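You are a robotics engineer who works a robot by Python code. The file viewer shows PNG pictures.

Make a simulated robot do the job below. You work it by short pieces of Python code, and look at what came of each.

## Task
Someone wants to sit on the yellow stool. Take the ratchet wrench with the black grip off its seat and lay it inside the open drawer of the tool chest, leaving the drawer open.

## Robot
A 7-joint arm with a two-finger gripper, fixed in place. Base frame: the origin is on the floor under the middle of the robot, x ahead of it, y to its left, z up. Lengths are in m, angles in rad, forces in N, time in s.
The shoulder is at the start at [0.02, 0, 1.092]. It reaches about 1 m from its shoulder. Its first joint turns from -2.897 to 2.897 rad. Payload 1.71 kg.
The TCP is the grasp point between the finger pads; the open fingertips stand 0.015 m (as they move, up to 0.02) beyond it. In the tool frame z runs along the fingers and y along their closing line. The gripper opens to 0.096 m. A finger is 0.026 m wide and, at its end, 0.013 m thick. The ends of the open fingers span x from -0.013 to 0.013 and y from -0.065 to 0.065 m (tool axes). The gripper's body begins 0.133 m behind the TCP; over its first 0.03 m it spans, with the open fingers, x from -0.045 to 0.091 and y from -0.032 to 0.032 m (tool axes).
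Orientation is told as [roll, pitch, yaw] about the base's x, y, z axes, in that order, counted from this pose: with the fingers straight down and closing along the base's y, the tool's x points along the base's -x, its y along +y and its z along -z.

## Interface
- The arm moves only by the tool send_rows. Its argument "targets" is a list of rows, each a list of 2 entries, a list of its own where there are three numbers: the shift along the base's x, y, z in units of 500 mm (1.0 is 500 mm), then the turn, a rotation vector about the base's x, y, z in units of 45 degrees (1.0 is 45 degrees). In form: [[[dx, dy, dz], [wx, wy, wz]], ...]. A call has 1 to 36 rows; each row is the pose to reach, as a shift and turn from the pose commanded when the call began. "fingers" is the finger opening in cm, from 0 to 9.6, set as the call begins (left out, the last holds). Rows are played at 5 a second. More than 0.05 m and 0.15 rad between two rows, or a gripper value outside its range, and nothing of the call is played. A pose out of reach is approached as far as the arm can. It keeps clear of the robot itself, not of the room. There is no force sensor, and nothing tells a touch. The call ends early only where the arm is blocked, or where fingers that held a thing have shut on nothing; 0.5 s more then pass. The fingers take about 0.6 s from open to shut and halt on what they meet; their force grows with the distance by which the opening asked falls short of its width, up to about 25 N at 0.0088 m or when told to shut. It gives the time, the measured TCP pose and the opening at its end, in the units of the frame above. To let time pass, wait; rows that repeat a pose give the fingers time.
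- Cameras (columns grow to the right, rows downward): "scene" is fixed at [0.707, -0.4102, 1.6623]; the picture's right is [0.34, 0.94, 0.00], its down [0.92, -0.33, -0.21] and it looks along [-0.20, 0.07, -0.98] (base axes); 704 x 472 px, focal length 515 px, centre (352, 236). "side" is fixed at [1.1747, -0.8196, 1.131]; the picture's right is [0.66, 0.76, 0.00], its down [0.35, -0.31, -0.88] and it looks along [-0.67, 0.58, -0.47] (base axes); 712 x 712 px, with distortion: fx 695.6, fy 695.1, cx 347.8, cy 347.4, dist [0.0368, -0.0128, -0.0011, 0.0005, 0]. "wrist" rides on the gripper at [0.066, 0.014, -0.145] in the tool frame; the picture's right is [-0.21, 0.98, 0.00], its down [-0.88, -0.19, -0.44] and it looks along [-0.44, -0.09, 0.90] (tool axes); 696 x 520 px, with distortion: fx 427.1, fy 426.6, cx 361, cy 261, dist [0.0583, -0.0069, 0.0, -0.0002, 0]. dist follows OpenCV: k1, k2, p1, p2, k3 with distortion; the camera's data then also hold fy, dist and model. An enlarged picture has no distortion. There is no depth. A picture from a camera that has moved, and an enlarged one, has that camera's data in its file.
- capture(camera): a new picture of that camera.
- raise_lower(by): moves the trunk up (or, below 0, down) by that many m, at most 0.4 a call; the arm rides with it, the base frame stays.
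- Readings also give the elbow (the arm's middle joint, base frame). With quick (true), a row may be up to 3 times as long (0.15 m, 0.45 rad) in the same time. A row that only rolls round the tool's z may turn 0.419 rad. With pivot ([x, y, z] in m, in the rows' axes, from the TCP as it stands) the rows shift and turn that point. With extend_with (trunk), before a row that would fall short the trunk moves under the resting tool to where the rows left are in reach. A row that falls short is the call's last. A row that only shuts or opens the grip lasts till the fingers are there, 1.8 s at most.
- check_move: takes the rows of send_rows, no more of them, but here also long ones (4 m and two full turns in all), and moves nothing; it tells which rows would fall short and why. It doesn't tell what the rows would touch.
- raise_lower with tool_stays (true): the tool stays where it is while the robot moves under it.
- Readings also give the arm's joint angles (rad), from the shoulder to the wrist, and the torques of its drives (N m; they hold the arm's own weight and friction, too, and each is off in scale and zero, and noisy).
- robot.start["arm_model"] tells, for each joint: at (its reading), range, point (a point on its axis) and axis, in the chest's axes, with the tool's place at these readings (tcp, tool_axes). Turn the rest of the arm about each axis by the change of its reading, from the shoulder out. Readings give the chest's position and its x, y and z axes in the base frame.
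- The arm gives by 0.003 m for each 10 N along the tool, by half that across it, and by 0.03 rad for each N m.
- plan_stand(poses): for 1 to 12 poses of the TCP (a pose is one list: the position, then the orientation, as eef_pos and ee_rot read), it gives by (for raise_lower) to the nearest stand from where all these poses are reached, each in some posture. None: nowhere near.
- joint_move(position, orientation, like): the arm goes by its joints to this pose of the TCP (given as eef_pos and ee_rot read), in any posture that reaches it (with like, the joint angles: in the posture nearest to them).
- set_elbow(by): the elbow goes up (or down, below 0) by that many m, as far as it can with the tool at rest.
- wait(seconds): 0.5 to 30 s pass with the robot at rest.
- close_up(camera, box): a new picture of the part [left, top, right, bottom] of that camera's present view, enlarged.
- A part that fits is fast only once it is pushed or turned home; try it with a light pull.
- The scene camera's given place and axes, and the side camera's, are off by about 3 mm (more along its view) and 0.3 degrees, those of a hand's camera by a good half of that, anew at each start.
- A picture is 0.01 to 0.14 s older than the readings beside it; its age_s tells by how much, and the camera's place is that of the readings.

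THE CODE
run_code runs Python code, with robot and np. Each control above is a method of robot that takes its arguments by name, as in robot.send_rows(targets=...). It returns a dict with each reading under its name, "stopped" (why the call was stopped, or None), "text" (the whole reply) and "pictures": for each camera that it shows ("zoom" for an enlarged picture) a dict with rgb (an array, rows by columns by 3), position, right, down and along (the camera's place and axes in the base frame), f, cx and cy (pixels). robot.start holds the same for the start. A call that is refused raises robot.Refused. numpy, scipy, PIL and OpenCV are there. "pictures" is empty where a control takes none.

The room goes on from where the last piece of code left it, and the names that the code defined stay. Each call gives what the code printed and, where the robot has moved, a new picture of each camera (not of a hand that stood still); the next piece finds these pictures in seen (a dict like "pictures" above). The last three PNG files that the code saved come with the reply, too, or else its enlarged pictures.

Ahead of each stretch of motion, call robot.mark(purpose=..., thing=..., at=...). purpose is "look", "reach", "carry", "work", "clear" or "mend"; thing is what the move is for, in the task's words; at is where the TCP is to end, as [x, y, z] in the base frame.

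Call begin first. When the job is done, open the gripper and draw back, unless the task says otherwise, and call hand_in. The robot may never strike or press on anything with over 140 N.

Request:
begin()

```text
The code runs in /workdir/runs/start0.
time: 0.0
eef_pos: [0.2943, -0.5162, 0.921]
ee_rot: [-0.002, 0.002, 0.002]
grip_width: 0.0959
joint angles: [1.122, 0.716, 0.021, 1.559, -0.002, 0.859, -1.108]
joint torques: [0.18, -24.88, 1.38, -6.93, -0.23, -0.05, -0.17]
elbow: [0.1466, -0.263, 1.3711]
trunk travel left (down, up): [-0.171, 0.215]
chest position: [0.0175, -0.0002, 1.0923]
chest axes: [[0.9999, 0.0003, -0.0166], [-0.0003, 1.0, 0.0], [0.0166, 0.0, 0.9999]]
at 0 s; pictures: scene, wrist, side
```

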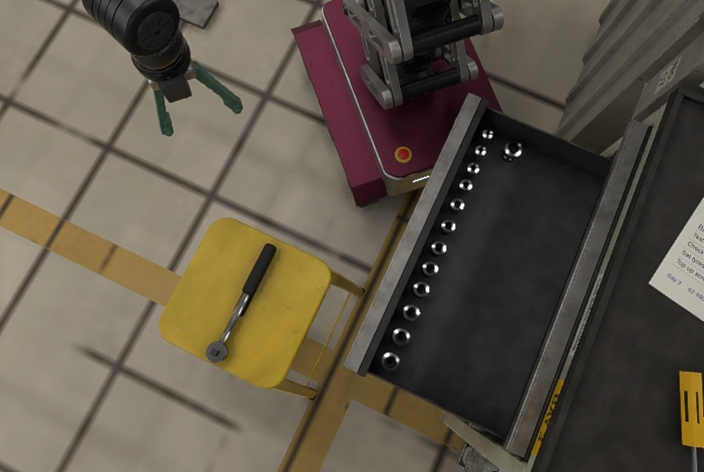

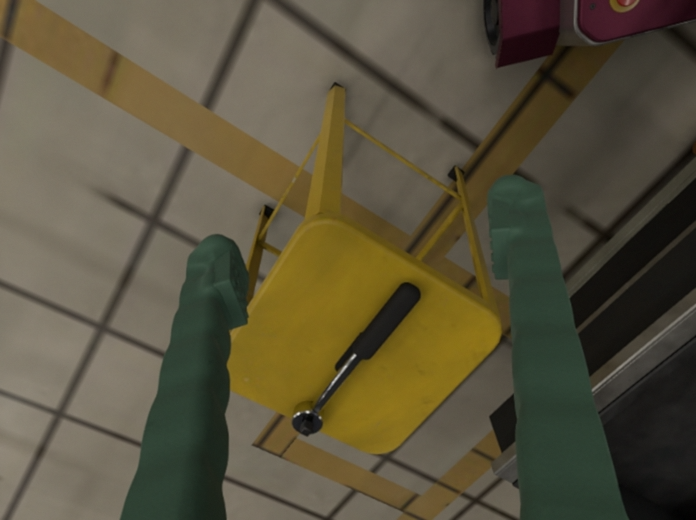

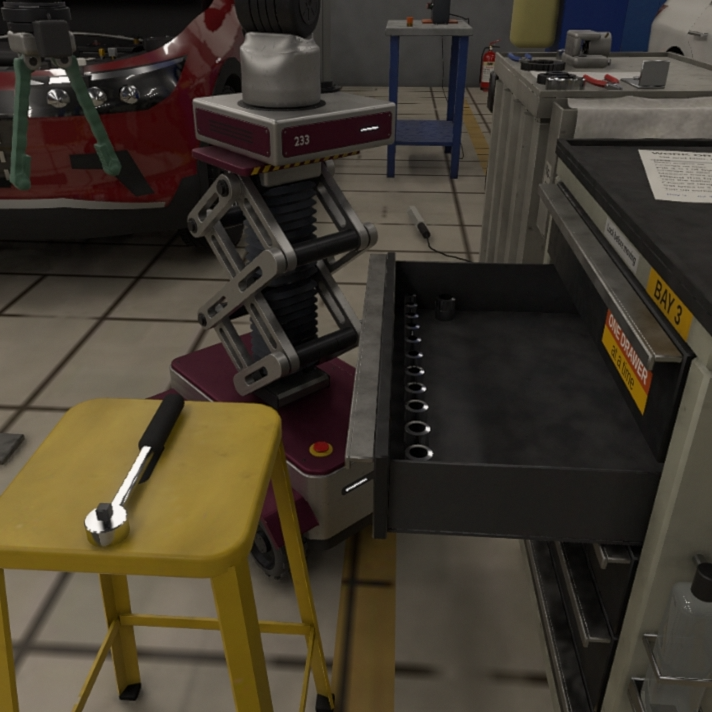

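```python
from PIL import Image
import cv2
print(robot.start.keys())
print(robot.start['arm_model'])
P=robot.start['pictures']
for k,v in P.items():
    print(k,{a:b for a,b in v.items() if a!='rgb'})
z1=robot.close_up(camera='scene',box=[150,200,350,400])
z2=robot.close_up(camera='side',box=[40,370,240,570])
z3=robot.close_up(camera='wrist',box=[260,260,450,450])
for i,z in enumerate([z1,z2,z3]):
    p=z['pictures']['zoom']; print({a:b for a,b in p.items() if a!='rgb'},p['rgb'].shape)
    Image.fromarray(p['rgb']).save(f'z{i}.png')
```

```text
dict_keys(['stopped', 'text', 'time', 'eef_pos', 'ee_rot', 'grip_width', 'joint angles', 'joint torques', 'elbow', 'trunk travel left (down, up)', 'chest position', 'chest axes', 'pictures', 'arm_model'])
{'at': [1.12277, 0.71489, 0.02007, 1.55945, -0.00105, 0.85923, -1.10741], 'range': [[-2.86234, 2.86234], [-1.46608, 2.05949], [-2.56563, 2.56563], [0.03491, 2.56563], [-2.86234, 2.86234], [-2.00713, 2.00713], [-3.00197, 3.00197]], 'point': [[0.0047, 0.0, -0.1689], [0.0019, 0.0, 0.0005], [0.0347, -0.0713, 0.0922], [0.1249, -0.2637, 0.2813], [0.174, -0.3594, 0.2416], [0.2564, -0.5151, 0.0946], [0.2586, -0.5152, 0.0246]], 'axis': [[0.0165, 0.0, -0.9999], [0.9012, 0.4332, 0.0149], [0.2715, -0.5909, 0.7597], [0.8942, 0.4468, 0.028], [0.3591, -0.6784, -0.6409], [0.8939, 0.4475, 0.0272], [0.0312, -0.0017, -0.9995]], 'slides': [False, False, False, False, False, False, False], 'tcp': [0.2644, -0.5155, -0.1623], 'tool_axes': [[-0.9995, -0.0006, -0.0312], [-0.0005, 1.0, -0.0017], [0.0312, -0.0017, -0.9995]]}
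scene {'position': array([ 0.707 , -0.4102,  1.6623]), 'right': array([0.34  , 0.9404, 0.    ]), 'down': array([ 0.9189, -0.3322, -0.2125]), 'along': array([-0.1998,  0.0722, -0.9772]), 'f': 515.3, 'cx': 352.0, 'cy': 236.0, 'age_s': 0.125}
wrist {'position': array([ 0.229 , -0.5025,  1.0647]), 'right': array([ 0.2048,  0.9788, -0.0016]), 'down': array([ 0.8773, -0.1828,  0.4438]), 'along': array([ 0.4341, -0.0923, -0.8961]), 'f': 427.1, 'cx': 361.0, 'cy': 261.0, 'fy': 426.6, 'dist': array([ 0.0583, -0.0069,  0.    , -0.0002,  0.    ]), 'model': 'radial', 'age_s': 0.122}
side {'position': array([ 1.1747, -0.8196,  1.131 ]), 'right': array([0.655 , 0.7557, 0.    ]), 'down': array([ 0.3532, -0.3061, -0.8841]), 'along': array([-0.668 ,  0.579 , -0.4674]), 'f': 695.6, 'cx': 347.8, 'cy': 347.4, 'fy': 695.1, 'dist': array([ 0.0368, -0.0128, -0.0011,  0.0005,  0.    ]), 'model': 'radial', 'age_s': 0.125}
{'position': array([ 0.707 , -0.4102,  1.6623]), 'right': array([0.34  , 0.9404, 0.    ]), 'down': array([ 0.9189, -0.3322, -0.2125]), 'along': array([-0.1998,  0.0722, -0.9772]), 'f': 1216.2, 'cx': 592.7, 'cy': 85.0, 'age_s': 0.125} (472, 704, 3)
{'position': array([ 1.1747, -0.8196,  1.131 ]), 'right': array([0.655 , 0.7557, 0.    ]), 'down': array([ 0.3532, -0.3061, -0.8841]), 'along': array([-0.668 ,  0.579 , -0.4674]), 'f': 2482.7, 'cx': 1093.8, 'cy': -80.8, 'age_s': 0.125} (712, 712, 3)
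{'position': array([ 0.229 , -0.5025,  1.0647]), 'right': array([ 0.2048,  0.9788, -0.0016]), 'down': array([ 0.8773, -0.1828,  0.4438]), 'along': array([ 0.4341, -0.0923, -0.8961]), 'f': 1173.9, 'cx': 364.2, 'cy': 2.8, 'age_s': 0.122} (517, 696, 3)
at 0 s; pictures: z0.png, z1.png, z2.png
```

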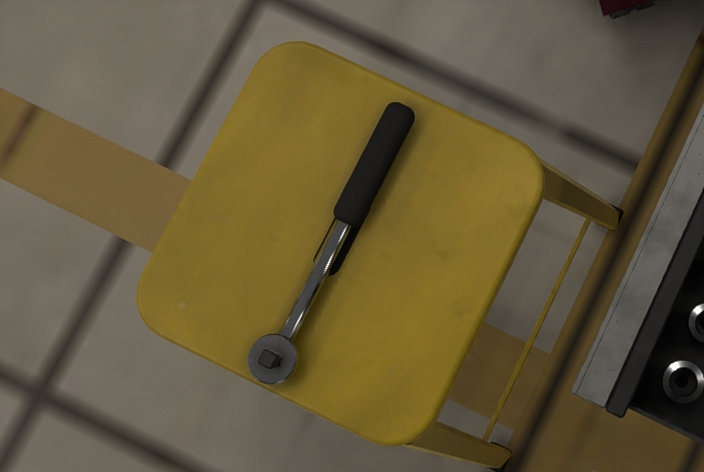

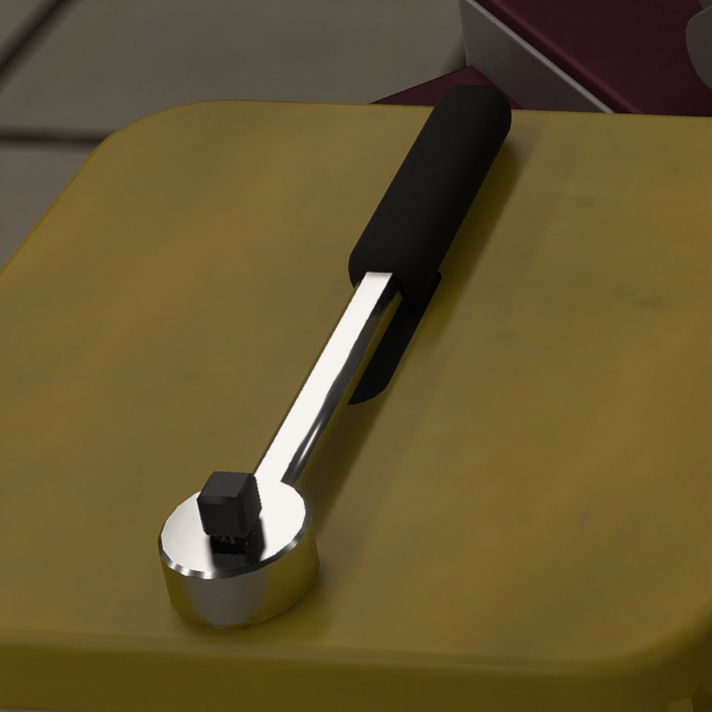

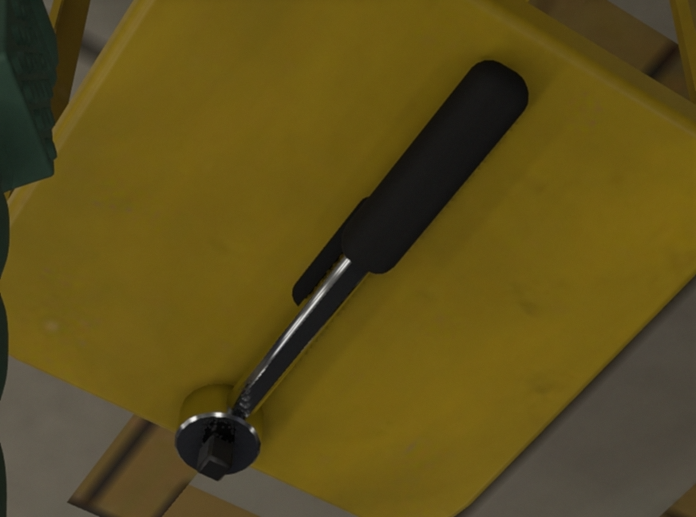

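```python
Z=[z['pictures']['zoom'] for z in (z1,z2,z3)]
def ray(c,u,v):
    fy=c.get('fy',c['f'])
    if 'dist' in c:
        K=np.array([[c['f'],0,c['cx']],[0,fy,c['cy']],[0,0,1.]])
        x,y=cv2.undistortPoints(np.array([[[u,v]]],float),K,np.array(c['dist'],float))[0,0]
    else:
        x,y=(u-c['cx'])/c['f'],(v-c['cy'])/fy
    d=np.array(c['right'])*x+np.array(c['down'])*y+np.array(c['along'])
    return np.array(c['position']),d/np.linalg.norm(d)
def tri(obs):
    A=np.zeros((3,3));b=np.zeros(3);R=[]
    for c,u,v in obs:
        o,d=ray(c,u,v);M=np.eye(3)-np.outer(d,d);A+=M;b+=M@o;R.append((o,M))
    p=np.linalg.solve(A,b)
    return p.round(4),[round(float(np.linalg.norm(M@(p-o))),4) for o,M in R]
def onz(c,u,v,z):
    o,d=ray(c,u,v);return (o+d*(z-o[2])/d[2]).round(4)
def proj(c,p):
    q=np.array(p)-c['position'];x,y,w=q@c['right'],q@c['down'],q@c['along']
    x/=w;y/=w
    if 'dist' in c:
        k1,k2,p1,p2,k3=c['dist'];r=x*x+y*y;s=1+k1*r+k2*r*r
        x,y=x*s+2*p1*x*y+p2*(r+2*x*x),y*s+p1*(r+2*y*y)+2*p2*x*y
    return np.array([c['f']*x+c['cx'],c.get('fy',c['f'])*y+c['cy']])
print('drive top',tri([(Z[0],268,359),(Z[1],224,488),(Z[2],212,467)]))
print('head top',tri([(Z[0],272,359),(Z[1],234,526),(Z[2],217,443)]))
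print('shaft/grip top',tri([(Z[0],341,222),(Z[1],379,273),(Z[2],352,260)]))
print('grip end',tri([(Z[0],401,107),(Z[1],477,100),(Z[2],503,72)]))
za=robot.close_up(camera='scene',box=[330,70,704,470])['pictures']['zoom']
zb=robot.close_up(camera='side',box=[330,200,712,582])['pictures']['zoom']
Image.fromarray(za['rgb']).save('za.png');Image.fromarray(zb['rgb']).save('zb.png')
```

```text
drive top (array([ 0.6276, -0.6552,  0.6827]), [0.0025, 0.001, 0.0018])
head top (array([ 0.6277, -0.6549,  0.6691]), [0.0019, 0.0008, 0.0014])
shaft/grip top (array([ 0.5412, -0.5711,  0.6651]), [0.0017, 0.0011, 0.0027])
grip end (array([ 0.4653, -0.495 ,  0.6621]), [0.0012, 0.0006, 0.0017])
at 0 s; pictures: za.png, zb.png
```

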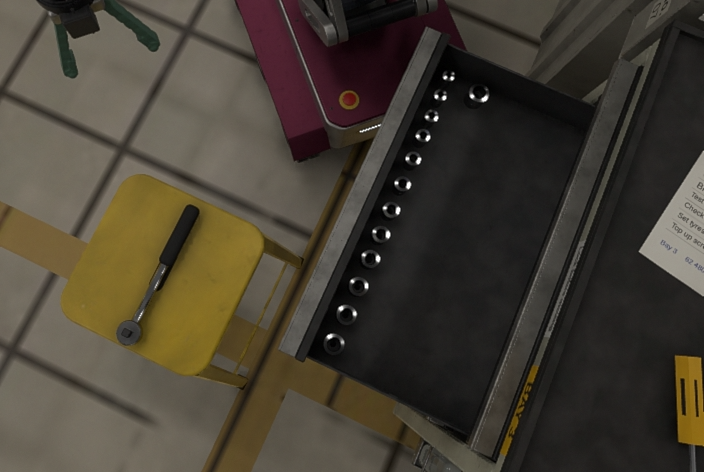

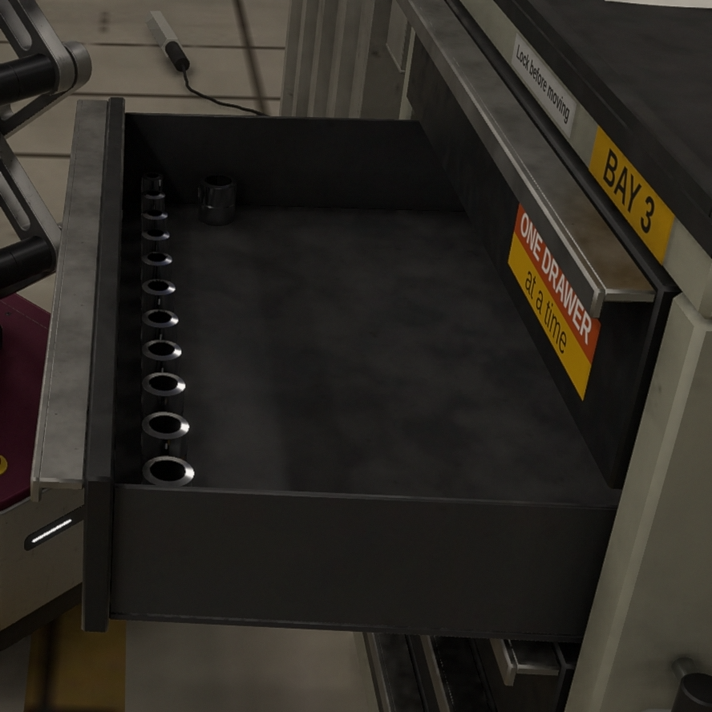

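```python
def br(c,name,g=0.55):
    Image.fromarray((255*(c['rgb']/255.)**g).astype('uint8')).save(name)
zc=robot.close_up(camera='scene',box=[440,80,650,221])['pictures']['zoom']
zd=robot.close_up(camera='side',box=[360,220,600,460])['pictures']['zoom']
ze=robot.close_up(camera='scene',box=[335,325,554,472])['pictures']['zoom']
br(zc,'zc.png');br(zd,'zd.png');br(ze,'ze.png')
```

```text
at 0 s; pictures: zc.png, zd.png, ze.png
```

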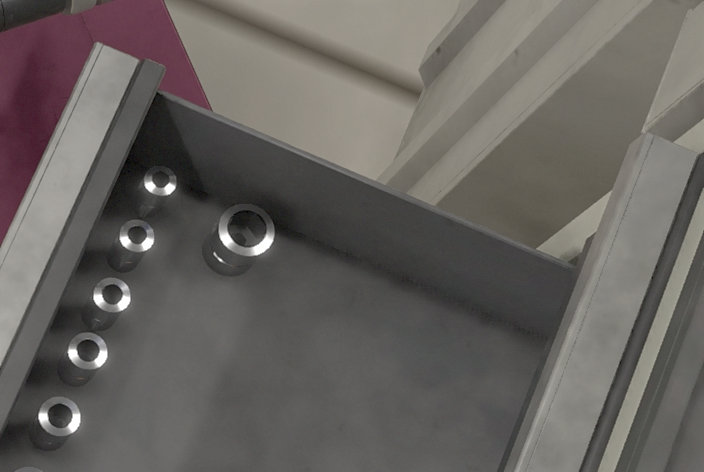

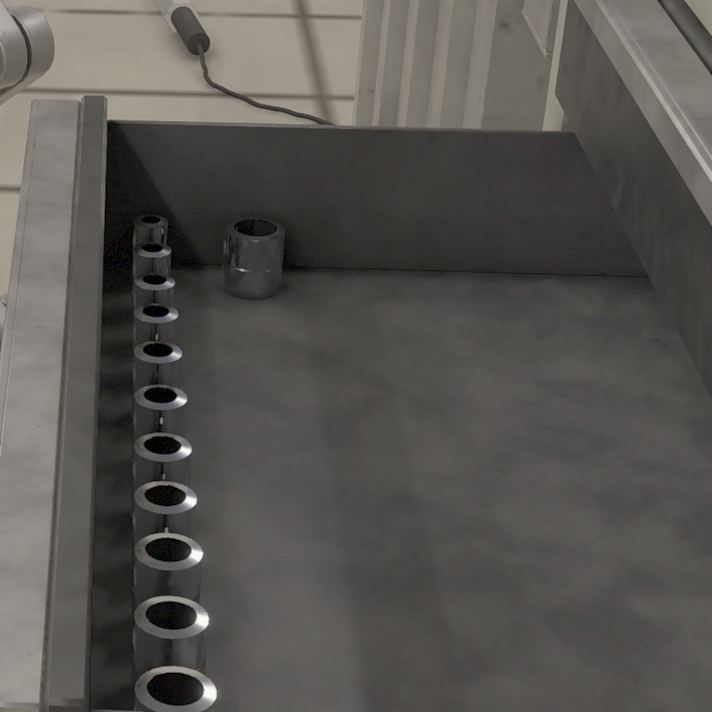

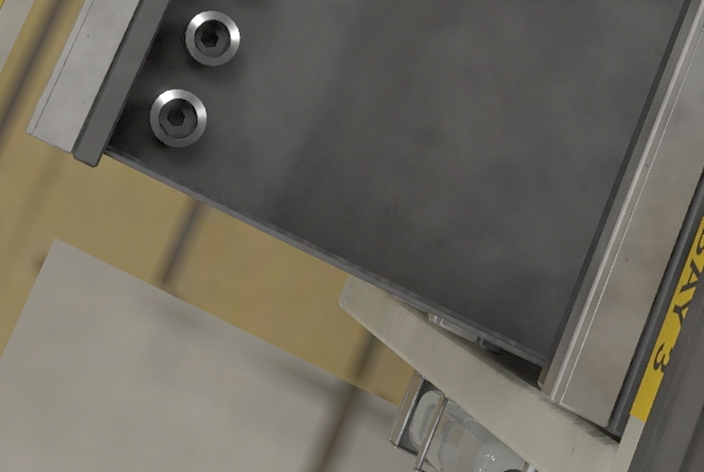

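```python
print('lone socket top',tri([(zc,246,230),(zd,256,228)]))
print('socket1 top',tri([(zc,160,181),(zd,151,219)]))
print('socket2 top',tri([(zc,137,236),(zd,153,249)]))
print('socket12',tri([(ze,178,118),(zb,168,471)]))
print('socket11',tri([(ze,213,38),(zb,166,425),(zd,175,689)]))
print('far front wall top',tri([(zc,160,92),(zd,108,122)]))
print('front panel top far',tri([(zc,155,62),(zd,94,97)]))
print('front panel top near',tri([(ze,85,162),(zb,98,479)]))
print('near wall front top',tri([(ze,105,152),(zb,115,486)]))
print('upper drawer handle near',tri([(ze,560,400),(zb,603,290)]))
for z in [0.62,0.63,0.64,0.65,0.66,0.67,0.68]:
    print(z,'floor edge',onz(zc,330,247,z),onz(zc,540,338,z),onz(zd,330,270,z),onz(zd,640,276,z),'socket base',onz(zc,230,251,z),onz(zd,254,287,z))
print('seat')
for z in [0.63,0.64,0.645,0.65,0.66]:
    print(z,'slot',onz(Z[0],334,274,z),onz(Z[1],372,400,z),'|',onz(Z[0],315,260,z),onz(Z[2],294,295,z), '| stain',onz(Z[0],436,254,z),onz(Z[1],647,298,z),onz(Z[2],528,388,z),'| spot',onz(Z[0],182,305,z),onz(Z[2],53,326,z))
```

```text
lone socket top (array([0.4349, 0.0513, 0.6346]), [0.0003, 0.0003])
socket1 top (array([0.3859, 0.0126, 0.6354]), [0.0006, 0.0006])
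socket2 top (array([ 0.4147, -0.015 ,  0.6337]), [0.0006, 0.0006])
socket12 (array([ 0.7547, -0.3516,  0.67  ]), [0.0004, 0.0004])
socket11 (array([ 0.7194, -0.3148,  0.6508]), [0.0009, 0.0141, 0.0145])
far front wall top (array([0.3472, 0.0138, 0.6859]), [0.0018, 0.0018])
front panel top far (array([0.3329, 0.0142, 0.6977]), [0.0009, 0.0009])
front panel top near (array([ 0.7578, -0.4115,  0.6953]), [0.0009, 0.0009])
near wall front top (array([ 0.7575, -0.3984,  0.6838]), [0.0004, 0.0004])
upper drawer handle near (array([ 0.9313, -0.2358,  0.823 ]), [0.0002, 0.0002])
0.62 floor edge [0.4602 0.1041 0.62  ] [0.5612 0.2039 0.62  ] [0.4826 0.0638 0.62  ] [0.6066 0.1941 0.62  ] socket base [0.4409 0.0427 0.62  ] [0.4691 0.0126 0.62  ]
0.63 floor edge [0.4625 0.0991 0.63  ] [0.5626 0.198  0.63  ] [0.4962 0.0465 0.63  ] [0.6177 0.1743 0.63  ] socket base [0.4434 0.0384 0.63  ] [ 0.4829 -0.0037  0.63  ]
0.64 floor edge [0.4649 0.0942 0.64  ] [0.564  0.1921 0.64  ] [0.5097 0.0292 0.64  ] [0.6288 0.1544 0.64  ] socket base [0.446 0.034 0.64 ] [ 0.4967 -0.02    0.64  ]
0.65 floor edge [0.4673 0.0893 0.65  ] [0.5654 0.1862 0.65  ] [0.5232 0.0119 0.65  ] [0.6399 0.1346 0.65  ] socket base [0.4485 0.0297 0.65  ] [ 0.5105 -0.0363  0.65  ]
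0.66 floor edge [0.4696 0.0843 0.66  ] [0.5668 0.1803 0.66  ] [ 0.5368 -0.0054  0.66  ] [0.6511 0.1148 0.66  ] socket base [0.4511 0.0254 0.66  ] [ 0.5243 -0.0525  0.66  ]
0.67 floor edge [0.472  0.0794 0.67  ] [0.5682 0.1744 0.67  ] [ 0.5503 -0.0227  0.67  ] [0.6622 0.0949 0.67  ] socket base [0.4537 0.021  0.67  ] [ 0.5381 -0.0688  0.67  ]
0.68 floor edge [0.4744 0.0745 0.68  ] [0.5696 0.1685 0.68  ] [ 0.5639 -0.04    0.68  ] [0.6733 0.0751 0.68  ] socket base [0.4562 0.0167 0.68  ] [ 0.5519 -0.0851  0.68  ]
seat
0.63 slot [ 0.5749 -0.5936  0.63  ] [ 0.5549 -0.5842  0.63  ] | [ 0.5583 -0.6052  0.63  ] [ 0.5833 -0.6111  0.63  ] | stain [ 0.5881 -0.5077  0.63  ] [ 0.5658 -0.49    0.63  ] [ 0.6636 -0.5116  0.63  ] | spot [ 0.5562 -0.7207  0.63  ] [ 0.5782 -0.7285  0.63  ]
0.64 slot [ 0.5761 -0.5918  0.64  ] [ 0.5673 -0.5889  0.64  ] | [ 0.5597 -0.6033  0.64  ] [ 0.5751 -0.6086  0.64  ] | stain [ 0.5893 -0.5068  0.64  ] [ 0.578  -0.4965  0.64  ] [ 0.6536 -0.5114  0.64  ] | spot [ 0.5576 -0.7177  0.64  ] [ 0.5702 -0.7233  0.64  ]
0.645 slot [ 0.5768 -0.5909  0.645 ] [ 0.5735 -0.5913  0.645 ] | [ 0.5604 -0.6023  0.645 ] [ 0.5711 -0.6074  0.645 ] | stain [ 0.5899 -0.5063  0.645 ] [ 0.584  -0.4998  0.645 ] [ 0.6486 -0.5113  0.645 ] | spot [ 0.5584 -0.7162  0.645 ] [ 0.5661 -0.7207  0.645 ]
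0.65 slot [ 0.5774 -0.59    0.65  ] [ 0.5797 -0.5936  0.65  ] | [ 0.5611 -0.6014  0.65  ] [ 0.567  -0.6061  0.65  ] | stain [ 0.5904 -0.5059  0.65  ] [ 0.5901 -0.5031  0.65  ] [ 0.6436 -0.5112  0.65  ] | spot [ 0.5591 -0.7147  0.65  ] [ 0.5621 -0.7181  0.65  ]
0.66 slot [ 0.5787 -0.5883  0.66  ] [ 0.592  -0.5983  0.66  ] | [ 0.5626 -0.5995  0.66  ] [ 0.5588 -0.6036  0.66  ] | stain [ 0.5916 -0.5049  0.66  ] [ 0.6023 -0.5097  0.66  ] [ 0.6336 -0.511   0.66  ] | spot [ 0.5606 -0.7116  0.66  ] [ 0.5541 -0.7129  0.66  ]
at 0 s; pictures: none, as the robot has not moved
```

```python
from scipy.spatial.transform import Rotation as Rot
head=np.array([0.6277,-0.6549]);end=np.array([0.4653,-0.495])
u=(end-head)/np.linalg.norm(end-head);yaw=np.arctan2(-u[1],-u[0]);print(np.degrees(yaw))
A=np.array([0.7065,-0.7078]);B=np.array([0.7078,0.7065])
p0=np.array(robot.start['eef_pos']);R0=Rot.from_euler('xyz',robot.start['ee_rot'])
for s in (0.09,0.135):
  for t in (0,10,15,20,25,30):
    g=[*(head+s*u),0.671];o=[0,-np.radians(t),yaw];pl=[*(0.55*A+0.385*B),0.62]
    r=robot.plan_stand(poses=[[float(x) for x in g+o],[float(x) for x in [g[0],g[1],0.77]+o],[float(x) for x in pl+o]])
    print(s,t,r['text'])
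zf=robot.close_up(camera='side',box=[0,70,130,200])['pictures']['zoom']
zg=robot.close_up(camera='scene',box=[120,40,270,140])['pictures']['zoom']
zh=robot.close_up(camera='scene',box=[180,240,300,365])['pictures']['zoom']
br(zf,'zf.png',.7);br(zg,'zg.png',.7);br(zh,'zh.png',.7)
```

```text
-44.555579968610516
0.09 0 by: None
0.09 10 by: None
0.09 15 by: None
0.09 20 by: None
0.09 25 by: -0.1
0.09 30 by: -0.1
0.135 0 by: None
0.135 10 by: None
0.135 15 by: -0.1
0.135 20 by: -0.1
0.135 25 by: -0.1
0.135 30 by: -0.1
at 0 s; pictures: scene, wrist, side, zf.png, zg.png, zh.png
```

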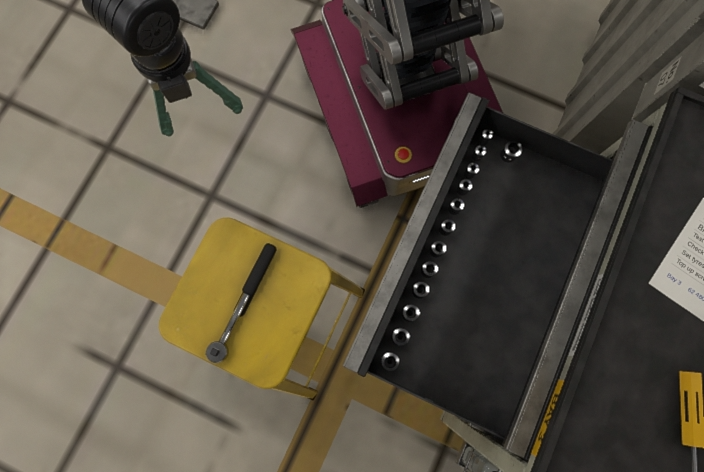

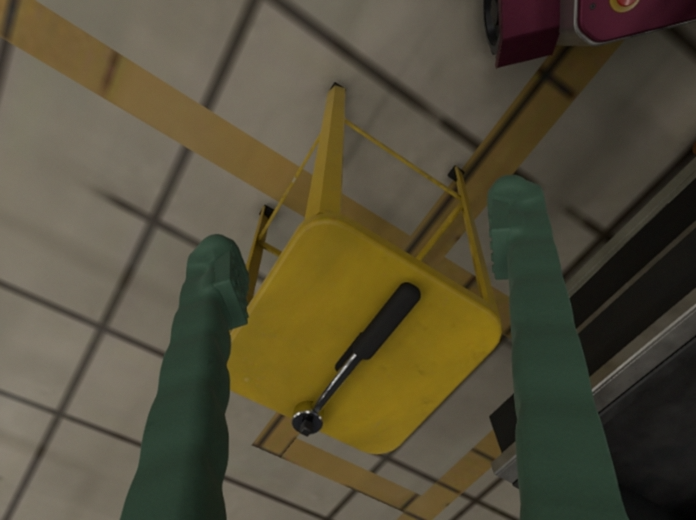

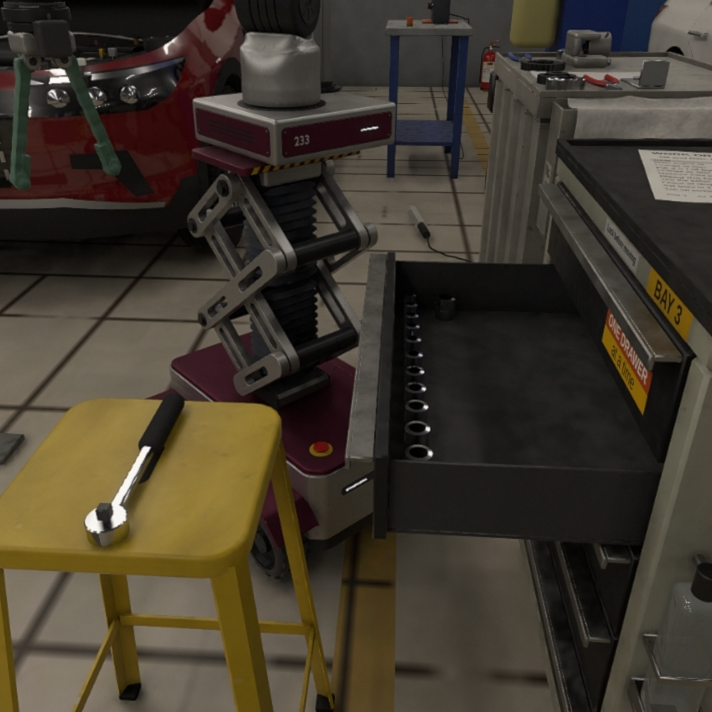

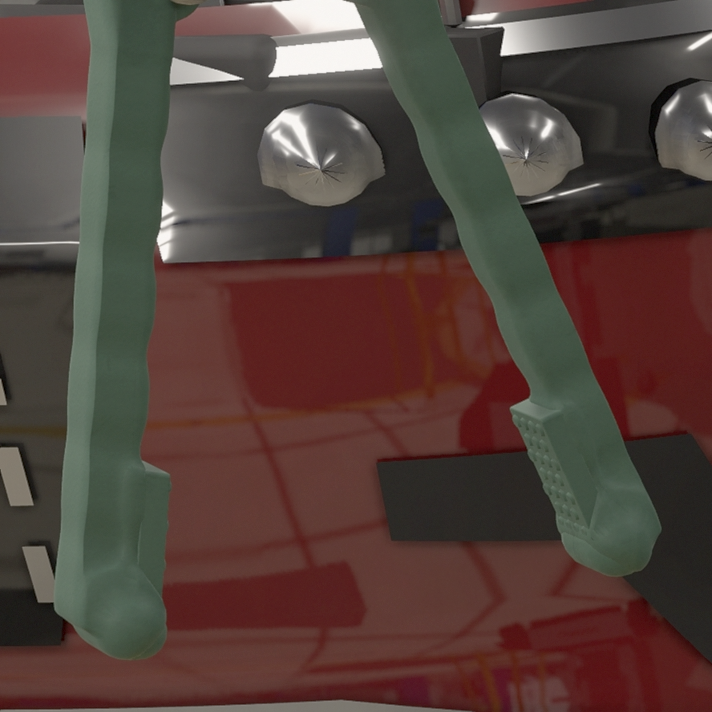

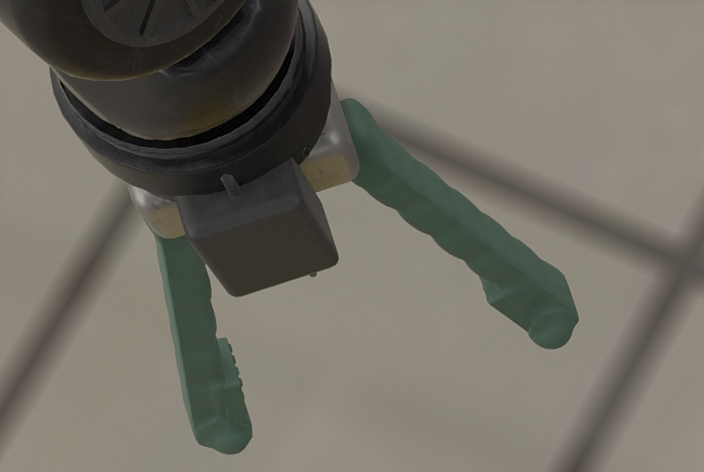

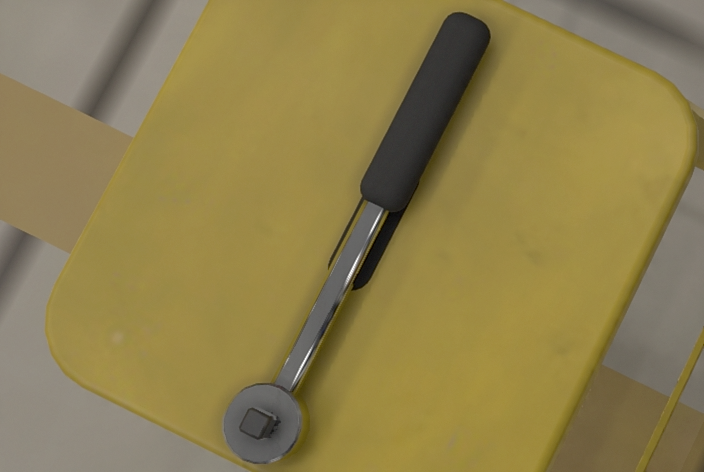

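```python
def Rt(t): return Rot.from_euler('xyz',[0,-np.radians(t),yaw])
def row(p,R,pa,Ra): return [[float(x) for x in (np.array(p)-pa)/0.5],[float(x) for x in (R*Ra.inv()).as_rotvec()/(np.pi/4)]]
for s in (0.095,):
  for t in (15,18,20,22,25,30,35):
    g=np.array([*(head+s*u),0.669])
    r=robot.check_move(targets=[row(g+[*(0.03*u),0.07],Rt(t),p0,R0),row(g,Rt(t),p0,R0)])
    print(s,t,r['text'],'\n')
for n,o in dict(padtopA=[(zf,512,408),(zg,483,279)],padtopB=[(zf,548,422),(zg,490,302)],padlowB=[(zf,590,535),(zg,528,333)],tipB=[(zf,618,570),(zg,553,340)]).items():
    p,e=tri(o);print(n,p-p0,e)
print('shaft width',np.linalg.norm(onz(zh,302,330,0.66)-onz(zh,322,340,0.66)),'grip width',np.linalg.norm(onz(zh,399,100,0.66)-onz(zh,446,122,0.66)),'head',np.linalg.norm(onz(zh,223,423,0.669)-onz(zh,300,423,0.669)))
```

```text
0.095 15 would fall short: row 2 (row 2: the arm is stretched; short by 0.013 m and 0.0 rad; the last pose is in reach with the trunk moved by -0.05 m; with extend_with the robot looks for a place from which the rows are in reach) 

0.095 18 every row is in reach 

0.095 20 every row is in reach 

0.095 22 every row is in reach 

0.095 25 every row is in reach 

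0.095 30 every row is in reach 

0.095 35 every row is in reach 

padtopA [-0.0017  0.0445  0.0232] [0.0032, 0.0032]
padtopB [0.0074 0.0463 0.0218] [0.0008, 0.0008]
padlowB [ 0.0072  0.0524 -0.0049] [0.0012, 0.0012]
tipB [ 0.0071  0.0584 -0.0141] [0.0018, 0.0018]
shaft width 0.01159741350474326 grip width 0.02736512378923217 head 0.03840338526744747
at 0 s; pictures: scene, wrist, side
```

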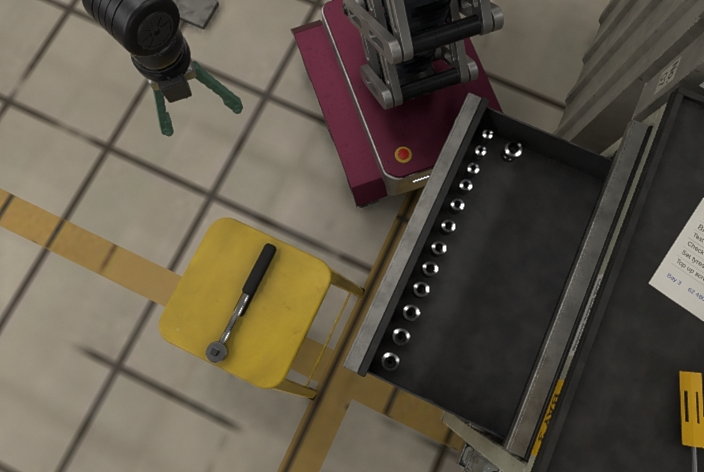

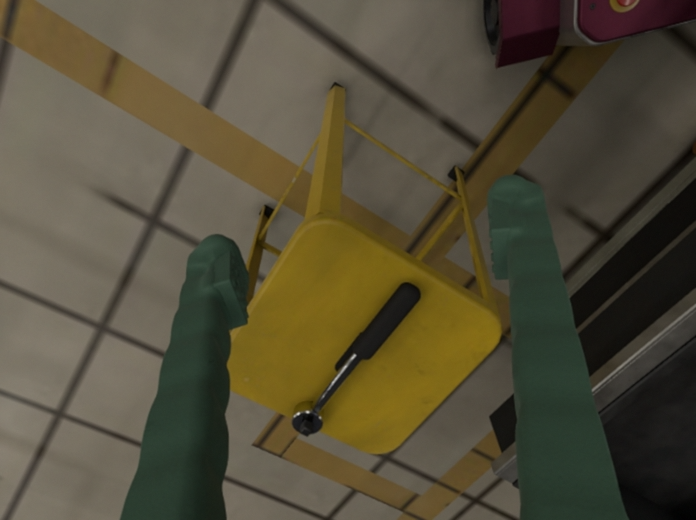

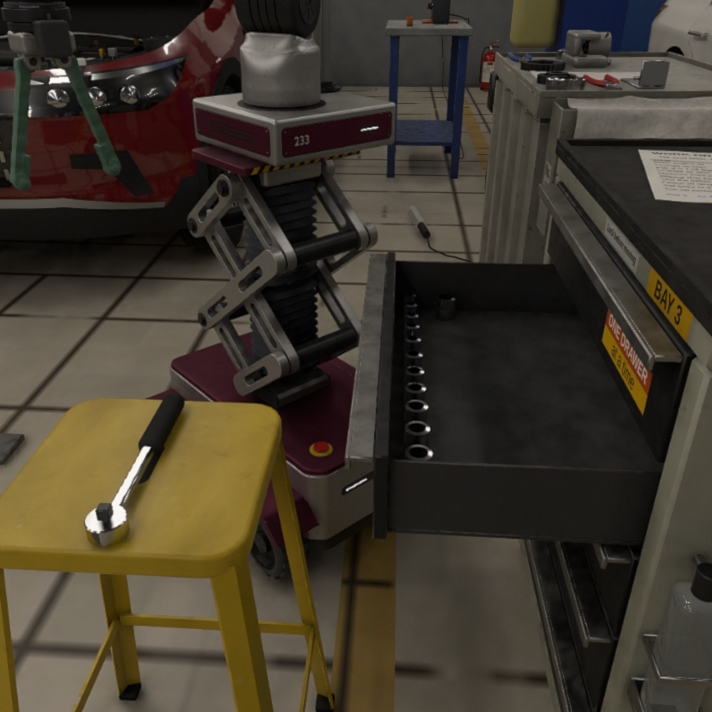

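```python
from scipy.spatial.transform import Slerp
cur_p,cur_R=p0.copy(),R0
def ease(n): 
    t=np.arange(1,n+1)/n;return t*t*(3-2*t)
def bez(ctrl,t):
    c=np.array(ctrl,float)
    while len(c)>1:c=c[:-1]*(1-t)+c[1:]*t
    return c[0]
def plan(ctrl,R,n):
    pts=np.array([bez([cur_p]+list(ctrl),t) for t in np.linspace(0,1,400)])
    L=np.r_[0,np.cumsum(np.linalg.norm(np.diff(pts,axis=0),axis=1))]
    sl=Slerp([0,1],Rot.concatenate([cur_R,R]))
    ps=[np.array([np.interp(e*L[-1],L,pts[:,k]) for k in range(3)]) for e in ease(n)]
    return ps,[row(p,sl(min(e,1)),cur_p,cur_R) for p,e in zip(ps,ease(n))]
def go(ctrl,R,n,**kw):
    global cur_p,cur_R
    ps,rows=plan(ctrl,R,n)
    r=robot.send_rows(targets=rows,**kw);print(r['text'])
    cur_p,cur_R=ps[-1],R
    return r
RG=Rt(23)
g=np.array([*(head+0.096*u),0.669])
hov=g+[*(0.015*u),0.05]
ps,rows=plan([hov+[*(0.04*u),0.12],hov],RG,14)
c=robot.check_move(targets=rows);print(c['text'])
if 'every row' in c['text']:
    robot.mark(purpose='reach',thing='ratchet wrench with the black grip',at=[float(x) for x in g])
    r=go([hov+[*(0.04*u),0.12],hov],RG,14,fingers=4.5)
    print(hov)
    y1=robot.close_up(camera='side',box=[60,360,240,540])['pictures']['zoom']
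    y2=robot.close_up(camera='scene',box=[150,220,350,370])['pictures']['zoom']
    y3=robot.close_up(camera='wrist',box=[200,150,520,470])['pictures']['zoom']
    br(y1,'y1.png',.7);br(y2,'y2.png',.7);br(y3,'y3.png',.7)
```

```text
every row is in reach
time: 3.9
eef_pos: [0.5476, -0.5753, 0.7177]
ee_rot: [-0.006, -0.399, -0.775]
grip_width: 0.0447
joint angles: [0.806, 1.297, -0.099, 1.028, 0.29, 0.422, -0.279]
joint torques: [0.92, -31.86, 0.38, -7.23, -0.14, -0.69, -0.2]
elbow: [0.2912, -0.2887, 1.1666]
joints allow a turn about the tool's z of: [3.665, -3.491]
trunk travel left (down, up): [-0.171, 0.215]
chest position: [0.0177, -0.0001, 1.0923]
chest axes: [[0.9999, 0.0003, -0.0166], [-0.0003, 1.0, 0.0], [0.0166, 0.0, 0.9999]]
[ 0.54860471 -0.57702231  0.719     ]
at 4 s; pictures: scene, wrist, side, y1.png, y2.png, y3.png
```

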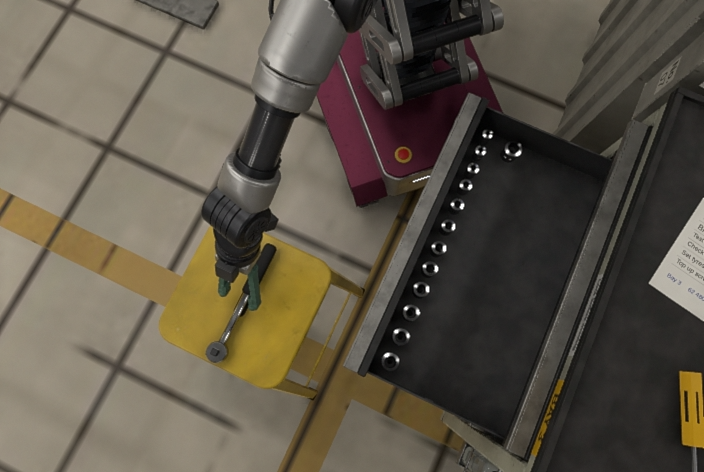

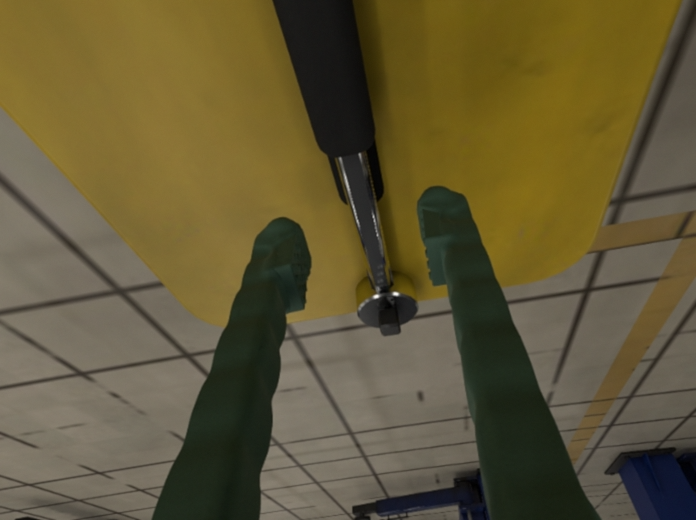

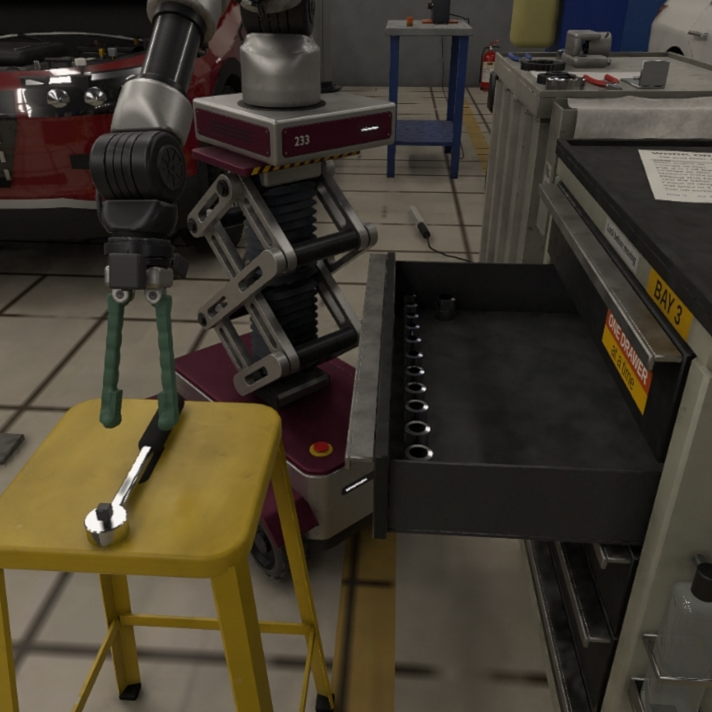

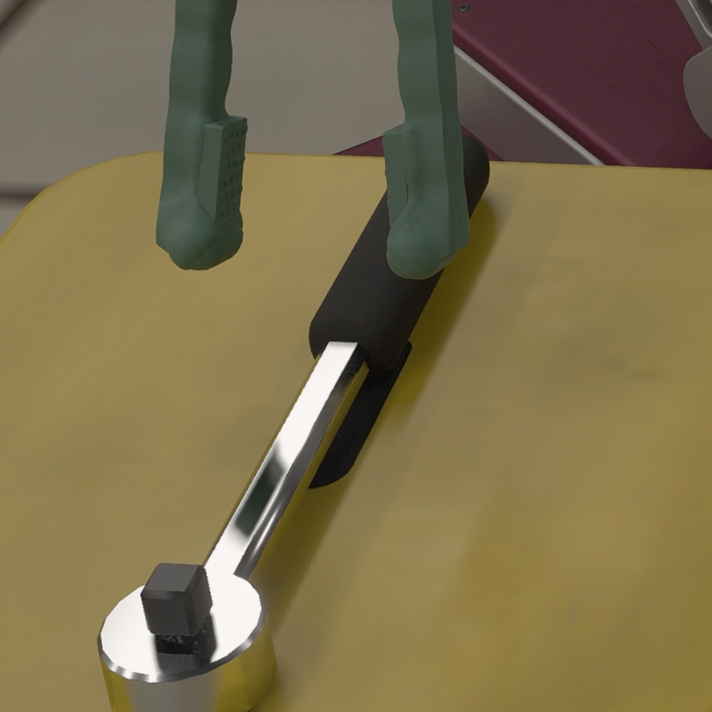

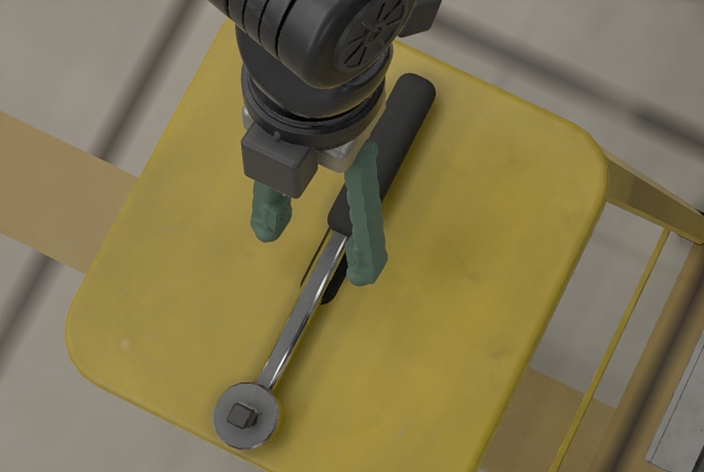

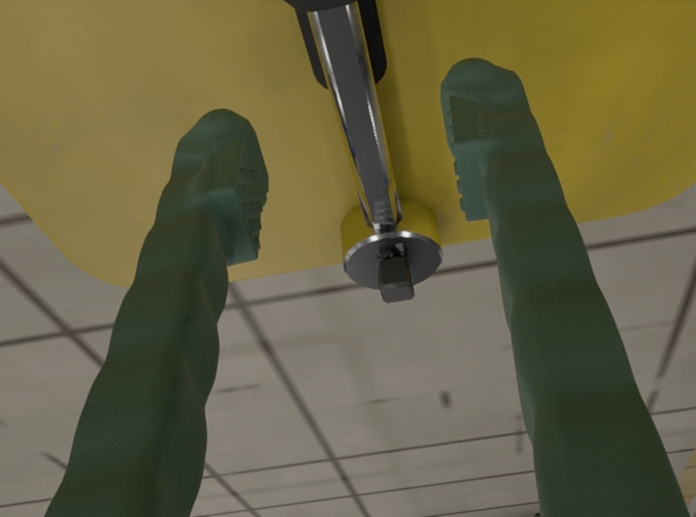

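```python
W=seen['wrist']
tcp=np.array(r['eef_pos'])
n=np.array([-u[1],u[0]])*-1; print(n)
def loc(p): return np.array([(p[:2]-head)@u,(p[:2]-head)@n,p[2]]).round(4)
print('tcp',loc(tcp))
for nm,o in dict(tipL=[(y1,199,250),(y2,268,228)],tipR=[(y1,420,258),(y2,363,272)],
   junction=[(y1,343,343),(y2,338,233)],junction3=[(y1,343,343),(y2,338,233),(W,350,153)],
   head=[(y1,180,622),(y2,245,415)],head3=[(y1,180,622),(y2,245,415),(y3,393,261)],headw=[(Z[2],217,443),(y3,393,261)],
   stain=[(Z[0],436,254),(Z[1],647,298),(W,537,66),(Z[2],432,298)],stain2=[(Z[0],435,328),(W,603,124),(Z[2],528,388)],stain2w=[(W,603,124),(Z[2],528,388)],
   spot=[(y2,124,344),(Z[2],53,326),(y3,119,246)]).items():
    p,e=tri(o);print(nm,loc(p),e)
for z in (0.66,0.665,0.67):print(loc(onz(y3,333,12,z)),loc(onz(y3,381,205,z)),loc(onz(W,314,2,z)))
for z in (0.644,0.648,0.652):print('head bottom front',loc(onz(Z[1],225,626,z)),'head bottom rear',loc(onz(y3,360,206,z)),'slot end',loc(onz(y1,312,488,z)),loc(onz(y2,322,303,z)),loc(onz(y3,377,83,z)))
```

```text
[0.70160083 0.71257019]
tcp [1.129e-01 5.000e-04 7.177e-01]
tipL [ 0.1069 -0.0297  0.7049] [0.0004, 0.0004]
tipR [0.1072 0.0324 0.7047] [0.0009, 0.0009]
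junction [0.1218 0.     0.6642] [0.0003, 0.0003]
junction3 [1.203e-01 5.000e-04 6.664e-01] [0.0009, 0.0016, 0.0013]
head [ 0.0015 -0.0008  0.6673] [0.001, 0.001]
head3 [ 2.000e-04 -1.000e-04  6.703e-01] [0.0014, 0.0021, 0.0015]
headw [-4.000e-04 -6.000e-04  6.712e-01] [0.0005, 0.0005]
stain [0.1249 0.0734 0.6503] [0.0091, 0.0108, 0.0125, 0.0319]
stain2 [0.0855 0.1142 0.6482] [0.012, 0.0095, 0.0027]
stain2w [0.0349 0.1652 0.5744] [0.0004, 0.0004]
spot [ 0.0123 -0.0969  0.6564] [0.009, 0.0051, 0.0133]
[ 1.119e-01 -4.000e-04  6.600e-01] [ 2.11e-02 -5.00e-04  6.60e-01] [1.769e-01 2.000e-04 6.600e-01]
[0.1154 0.     0.665 ] [ 2.74e-02 -1.00e-04  6.65e-01] [1.785e-01 6.000e-04 6.650e-01]
[1.189e-01 4.000e-04 6.700e-01] [3.36e-02 3.00e-04 6.70e-01] [0.1801 0.001  0.67  ]
head bottom front [-0.0129 -0.0024  0.644 ] head bottom rear [ 0.003  -0.0107  0.644 ] slot end [0.0823 0.0011 0.644 ] [0.0791 0.0064 0.644 ] [0.0682 0.0071 0.644 ]
head bottom front [-1.69e-02 -2.00e-04  6.48e-01] head bottom rear [ 0.008  -0.0101  0.648 ] slot end [0.0775 0.0031 0.648 ] [0.0794 0.0073 0.648 ] [0.0717 0.0073 0.648 ]
head bottom front [-0.0209  0.002   0.652 ] head bottom rear [ 0.0129 -0.0096  0.652 ] slot end [0.0727 0.0054 0.652 ] [0.0795 0.0082 0.652 ] [0.0753 0.0074 0.652 ]
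at 4 s; pictures: none, as the robot has not moved
```

```python
g=np.array([*(head+0.096*u-0.0005*n),0.6718])
robot.mark(purpose='reach',thing='ratchet wrench with the black grip',at=[float(x) for x in g])
r=go([g],RG,6)
y1=robot.close_up(camera='side',box=[75,420,205,550])['pictures']['zoom']
y2=robot.close_up(camera='scene',box=[170,270,320,370])['pictures']['zoom']
y3=robot.close_up(camera='wrist',box=[230,130,500,400])['pictures']['zoom']
br(y1,'y1.png',.7);br(y2,'y2.png',.7);br(y3,'y3.png',.7)
```

```text
time: 6.1
eef_pos: [0.5574, -0.5863, 0.6704]
ee_rot: [-0.006, -0.397, -0.775]
grip_width: 0.0447
joint angles: [0.808, 1.445, -0.113, 0.833, 0.288, 0.469, -0.253]
joint torques: [0.38, -32.03, 0.97, -7.61, -0.24, -0.45, -0.13]
elbow: [0.2982, -0.2953, 1.1064]
joints allow a turn about the tool's z of: [3.491, -3.316]
trunk travel left (down, up): [-0.171, 0.215]
chest position: [0.0178, -0.0002, 1.0923]
chest axes: [[0.9999, 0.0002, -0.0166], [-0.0002, 1.0, 0.0], [0.0166, 0.0, 0.9999]]
at 6 s; pictures: scene, wrist, side, y1.png, y2.png, y3.png
```

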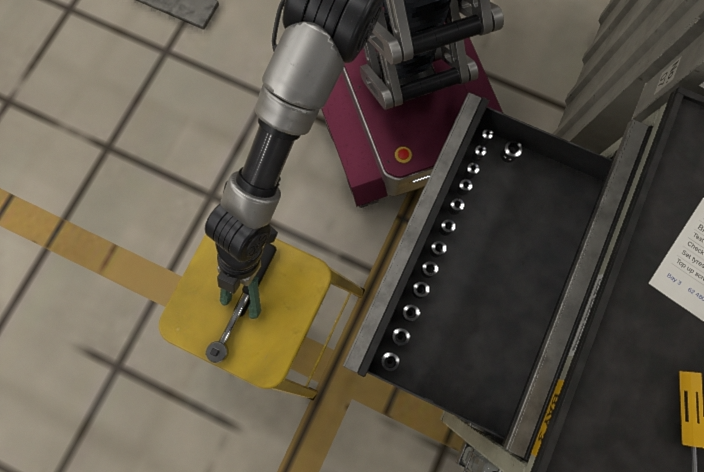

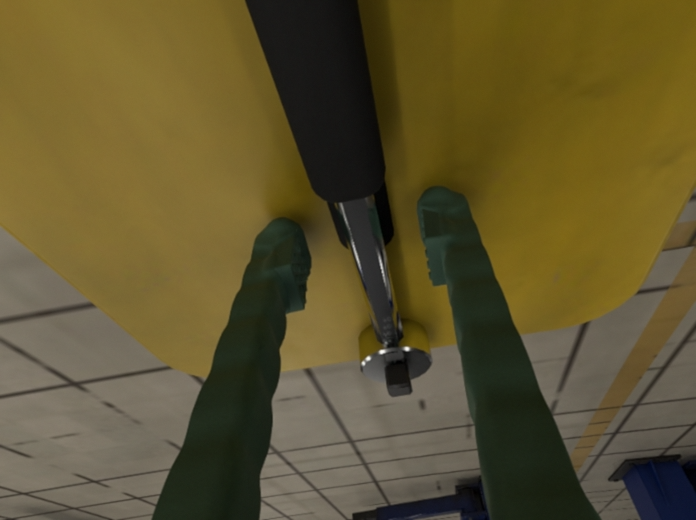

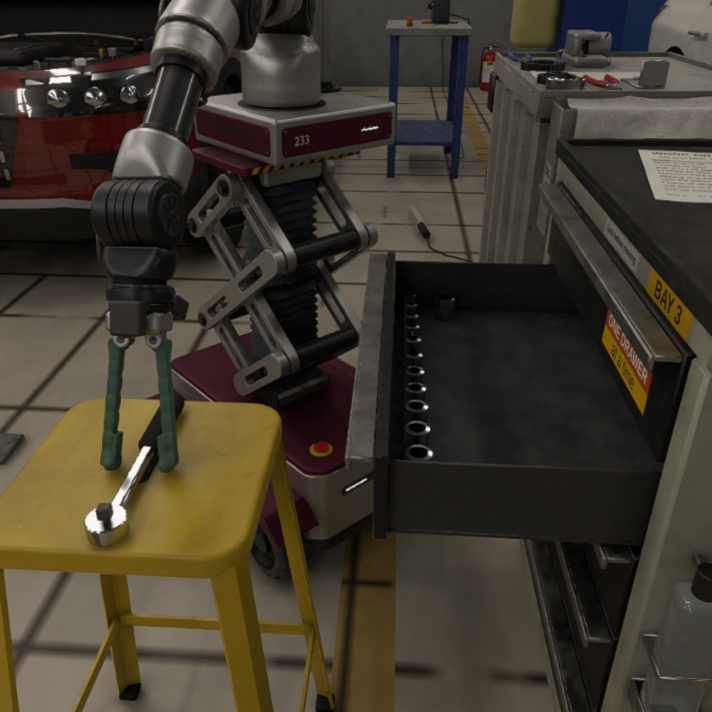

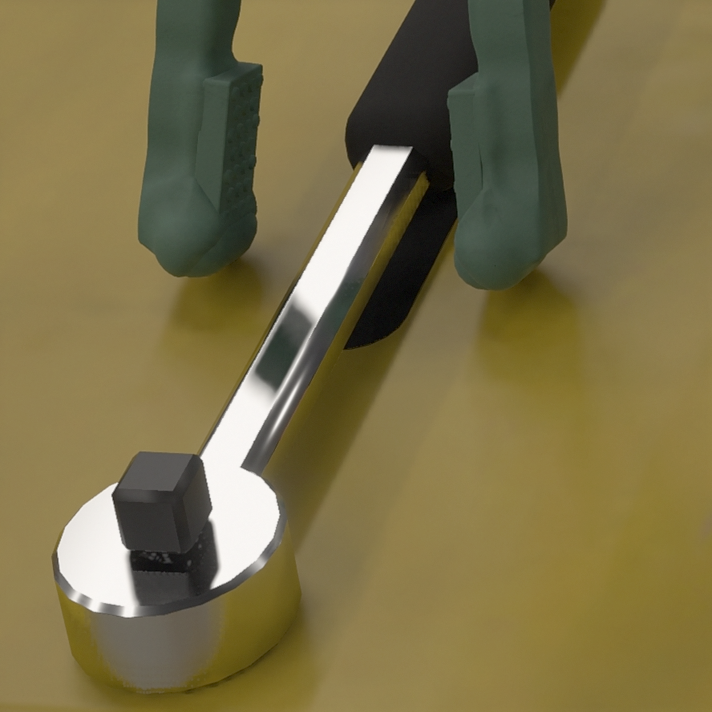

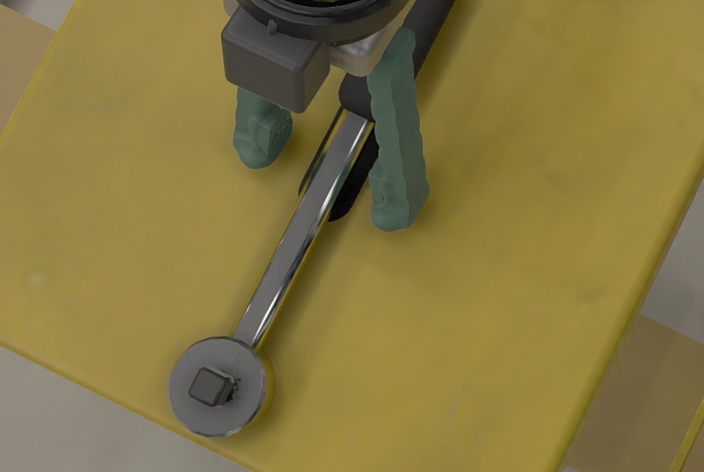

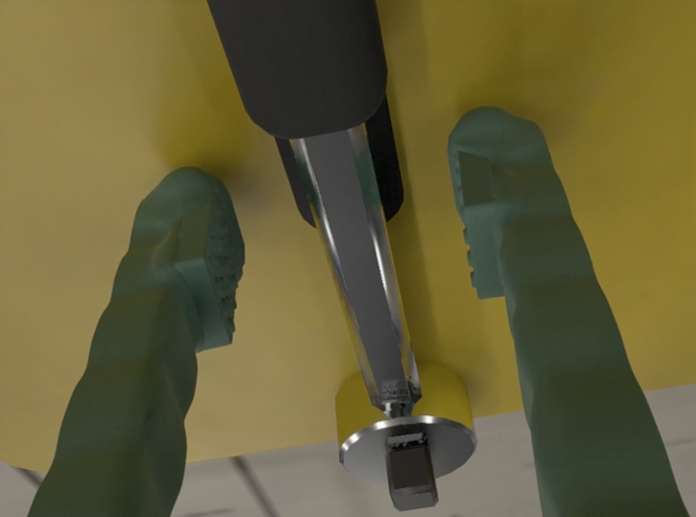

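```python
r=robot.send_rows(targets=[[[0,0,0],[0,0,0]]],fingers=0);print(r['text'])
y1=robot.close_up(camera='side',box=[75,420,205,550])['pictures']['zoom']
wg=robot.close_up(camera='wrist',box=[230,130,500,400])['pictures']['zoom']
br(y1,'y1.png',.7);br(wg,'y3.png',.7)
```

```text
time: 6.8
eef_pos: [0.5577, -0.5859, 0.6709]
ee_rot: [-0.002, -0.403, -0.781]
grip_width: 0.014
joint angles: [0.808, 1.44, -0.112, 0.845, 0.29, 0.457, -0.253]
joint torques: [1.15, -29.86, 0.53, -6.13, -0.17, -0.32, -0.18]
elbow: [0.2961, -0.2945, 1.1092]
joints allow a turn about the tool's z of: [3.491, -3.316]
trunk travel left (down, up): [-0.171, 0.215]
chest position: [0.0179, -0.0001, 1.0923]
chest axes: [[0.9999, 0.0002, -0.0167], [-0.0002, 1.0, -0.0001], [0.0167, 0.0001, 0.9999]]
at 7 s; pictures: scene, wrist, side, y1.png, y3.png
```

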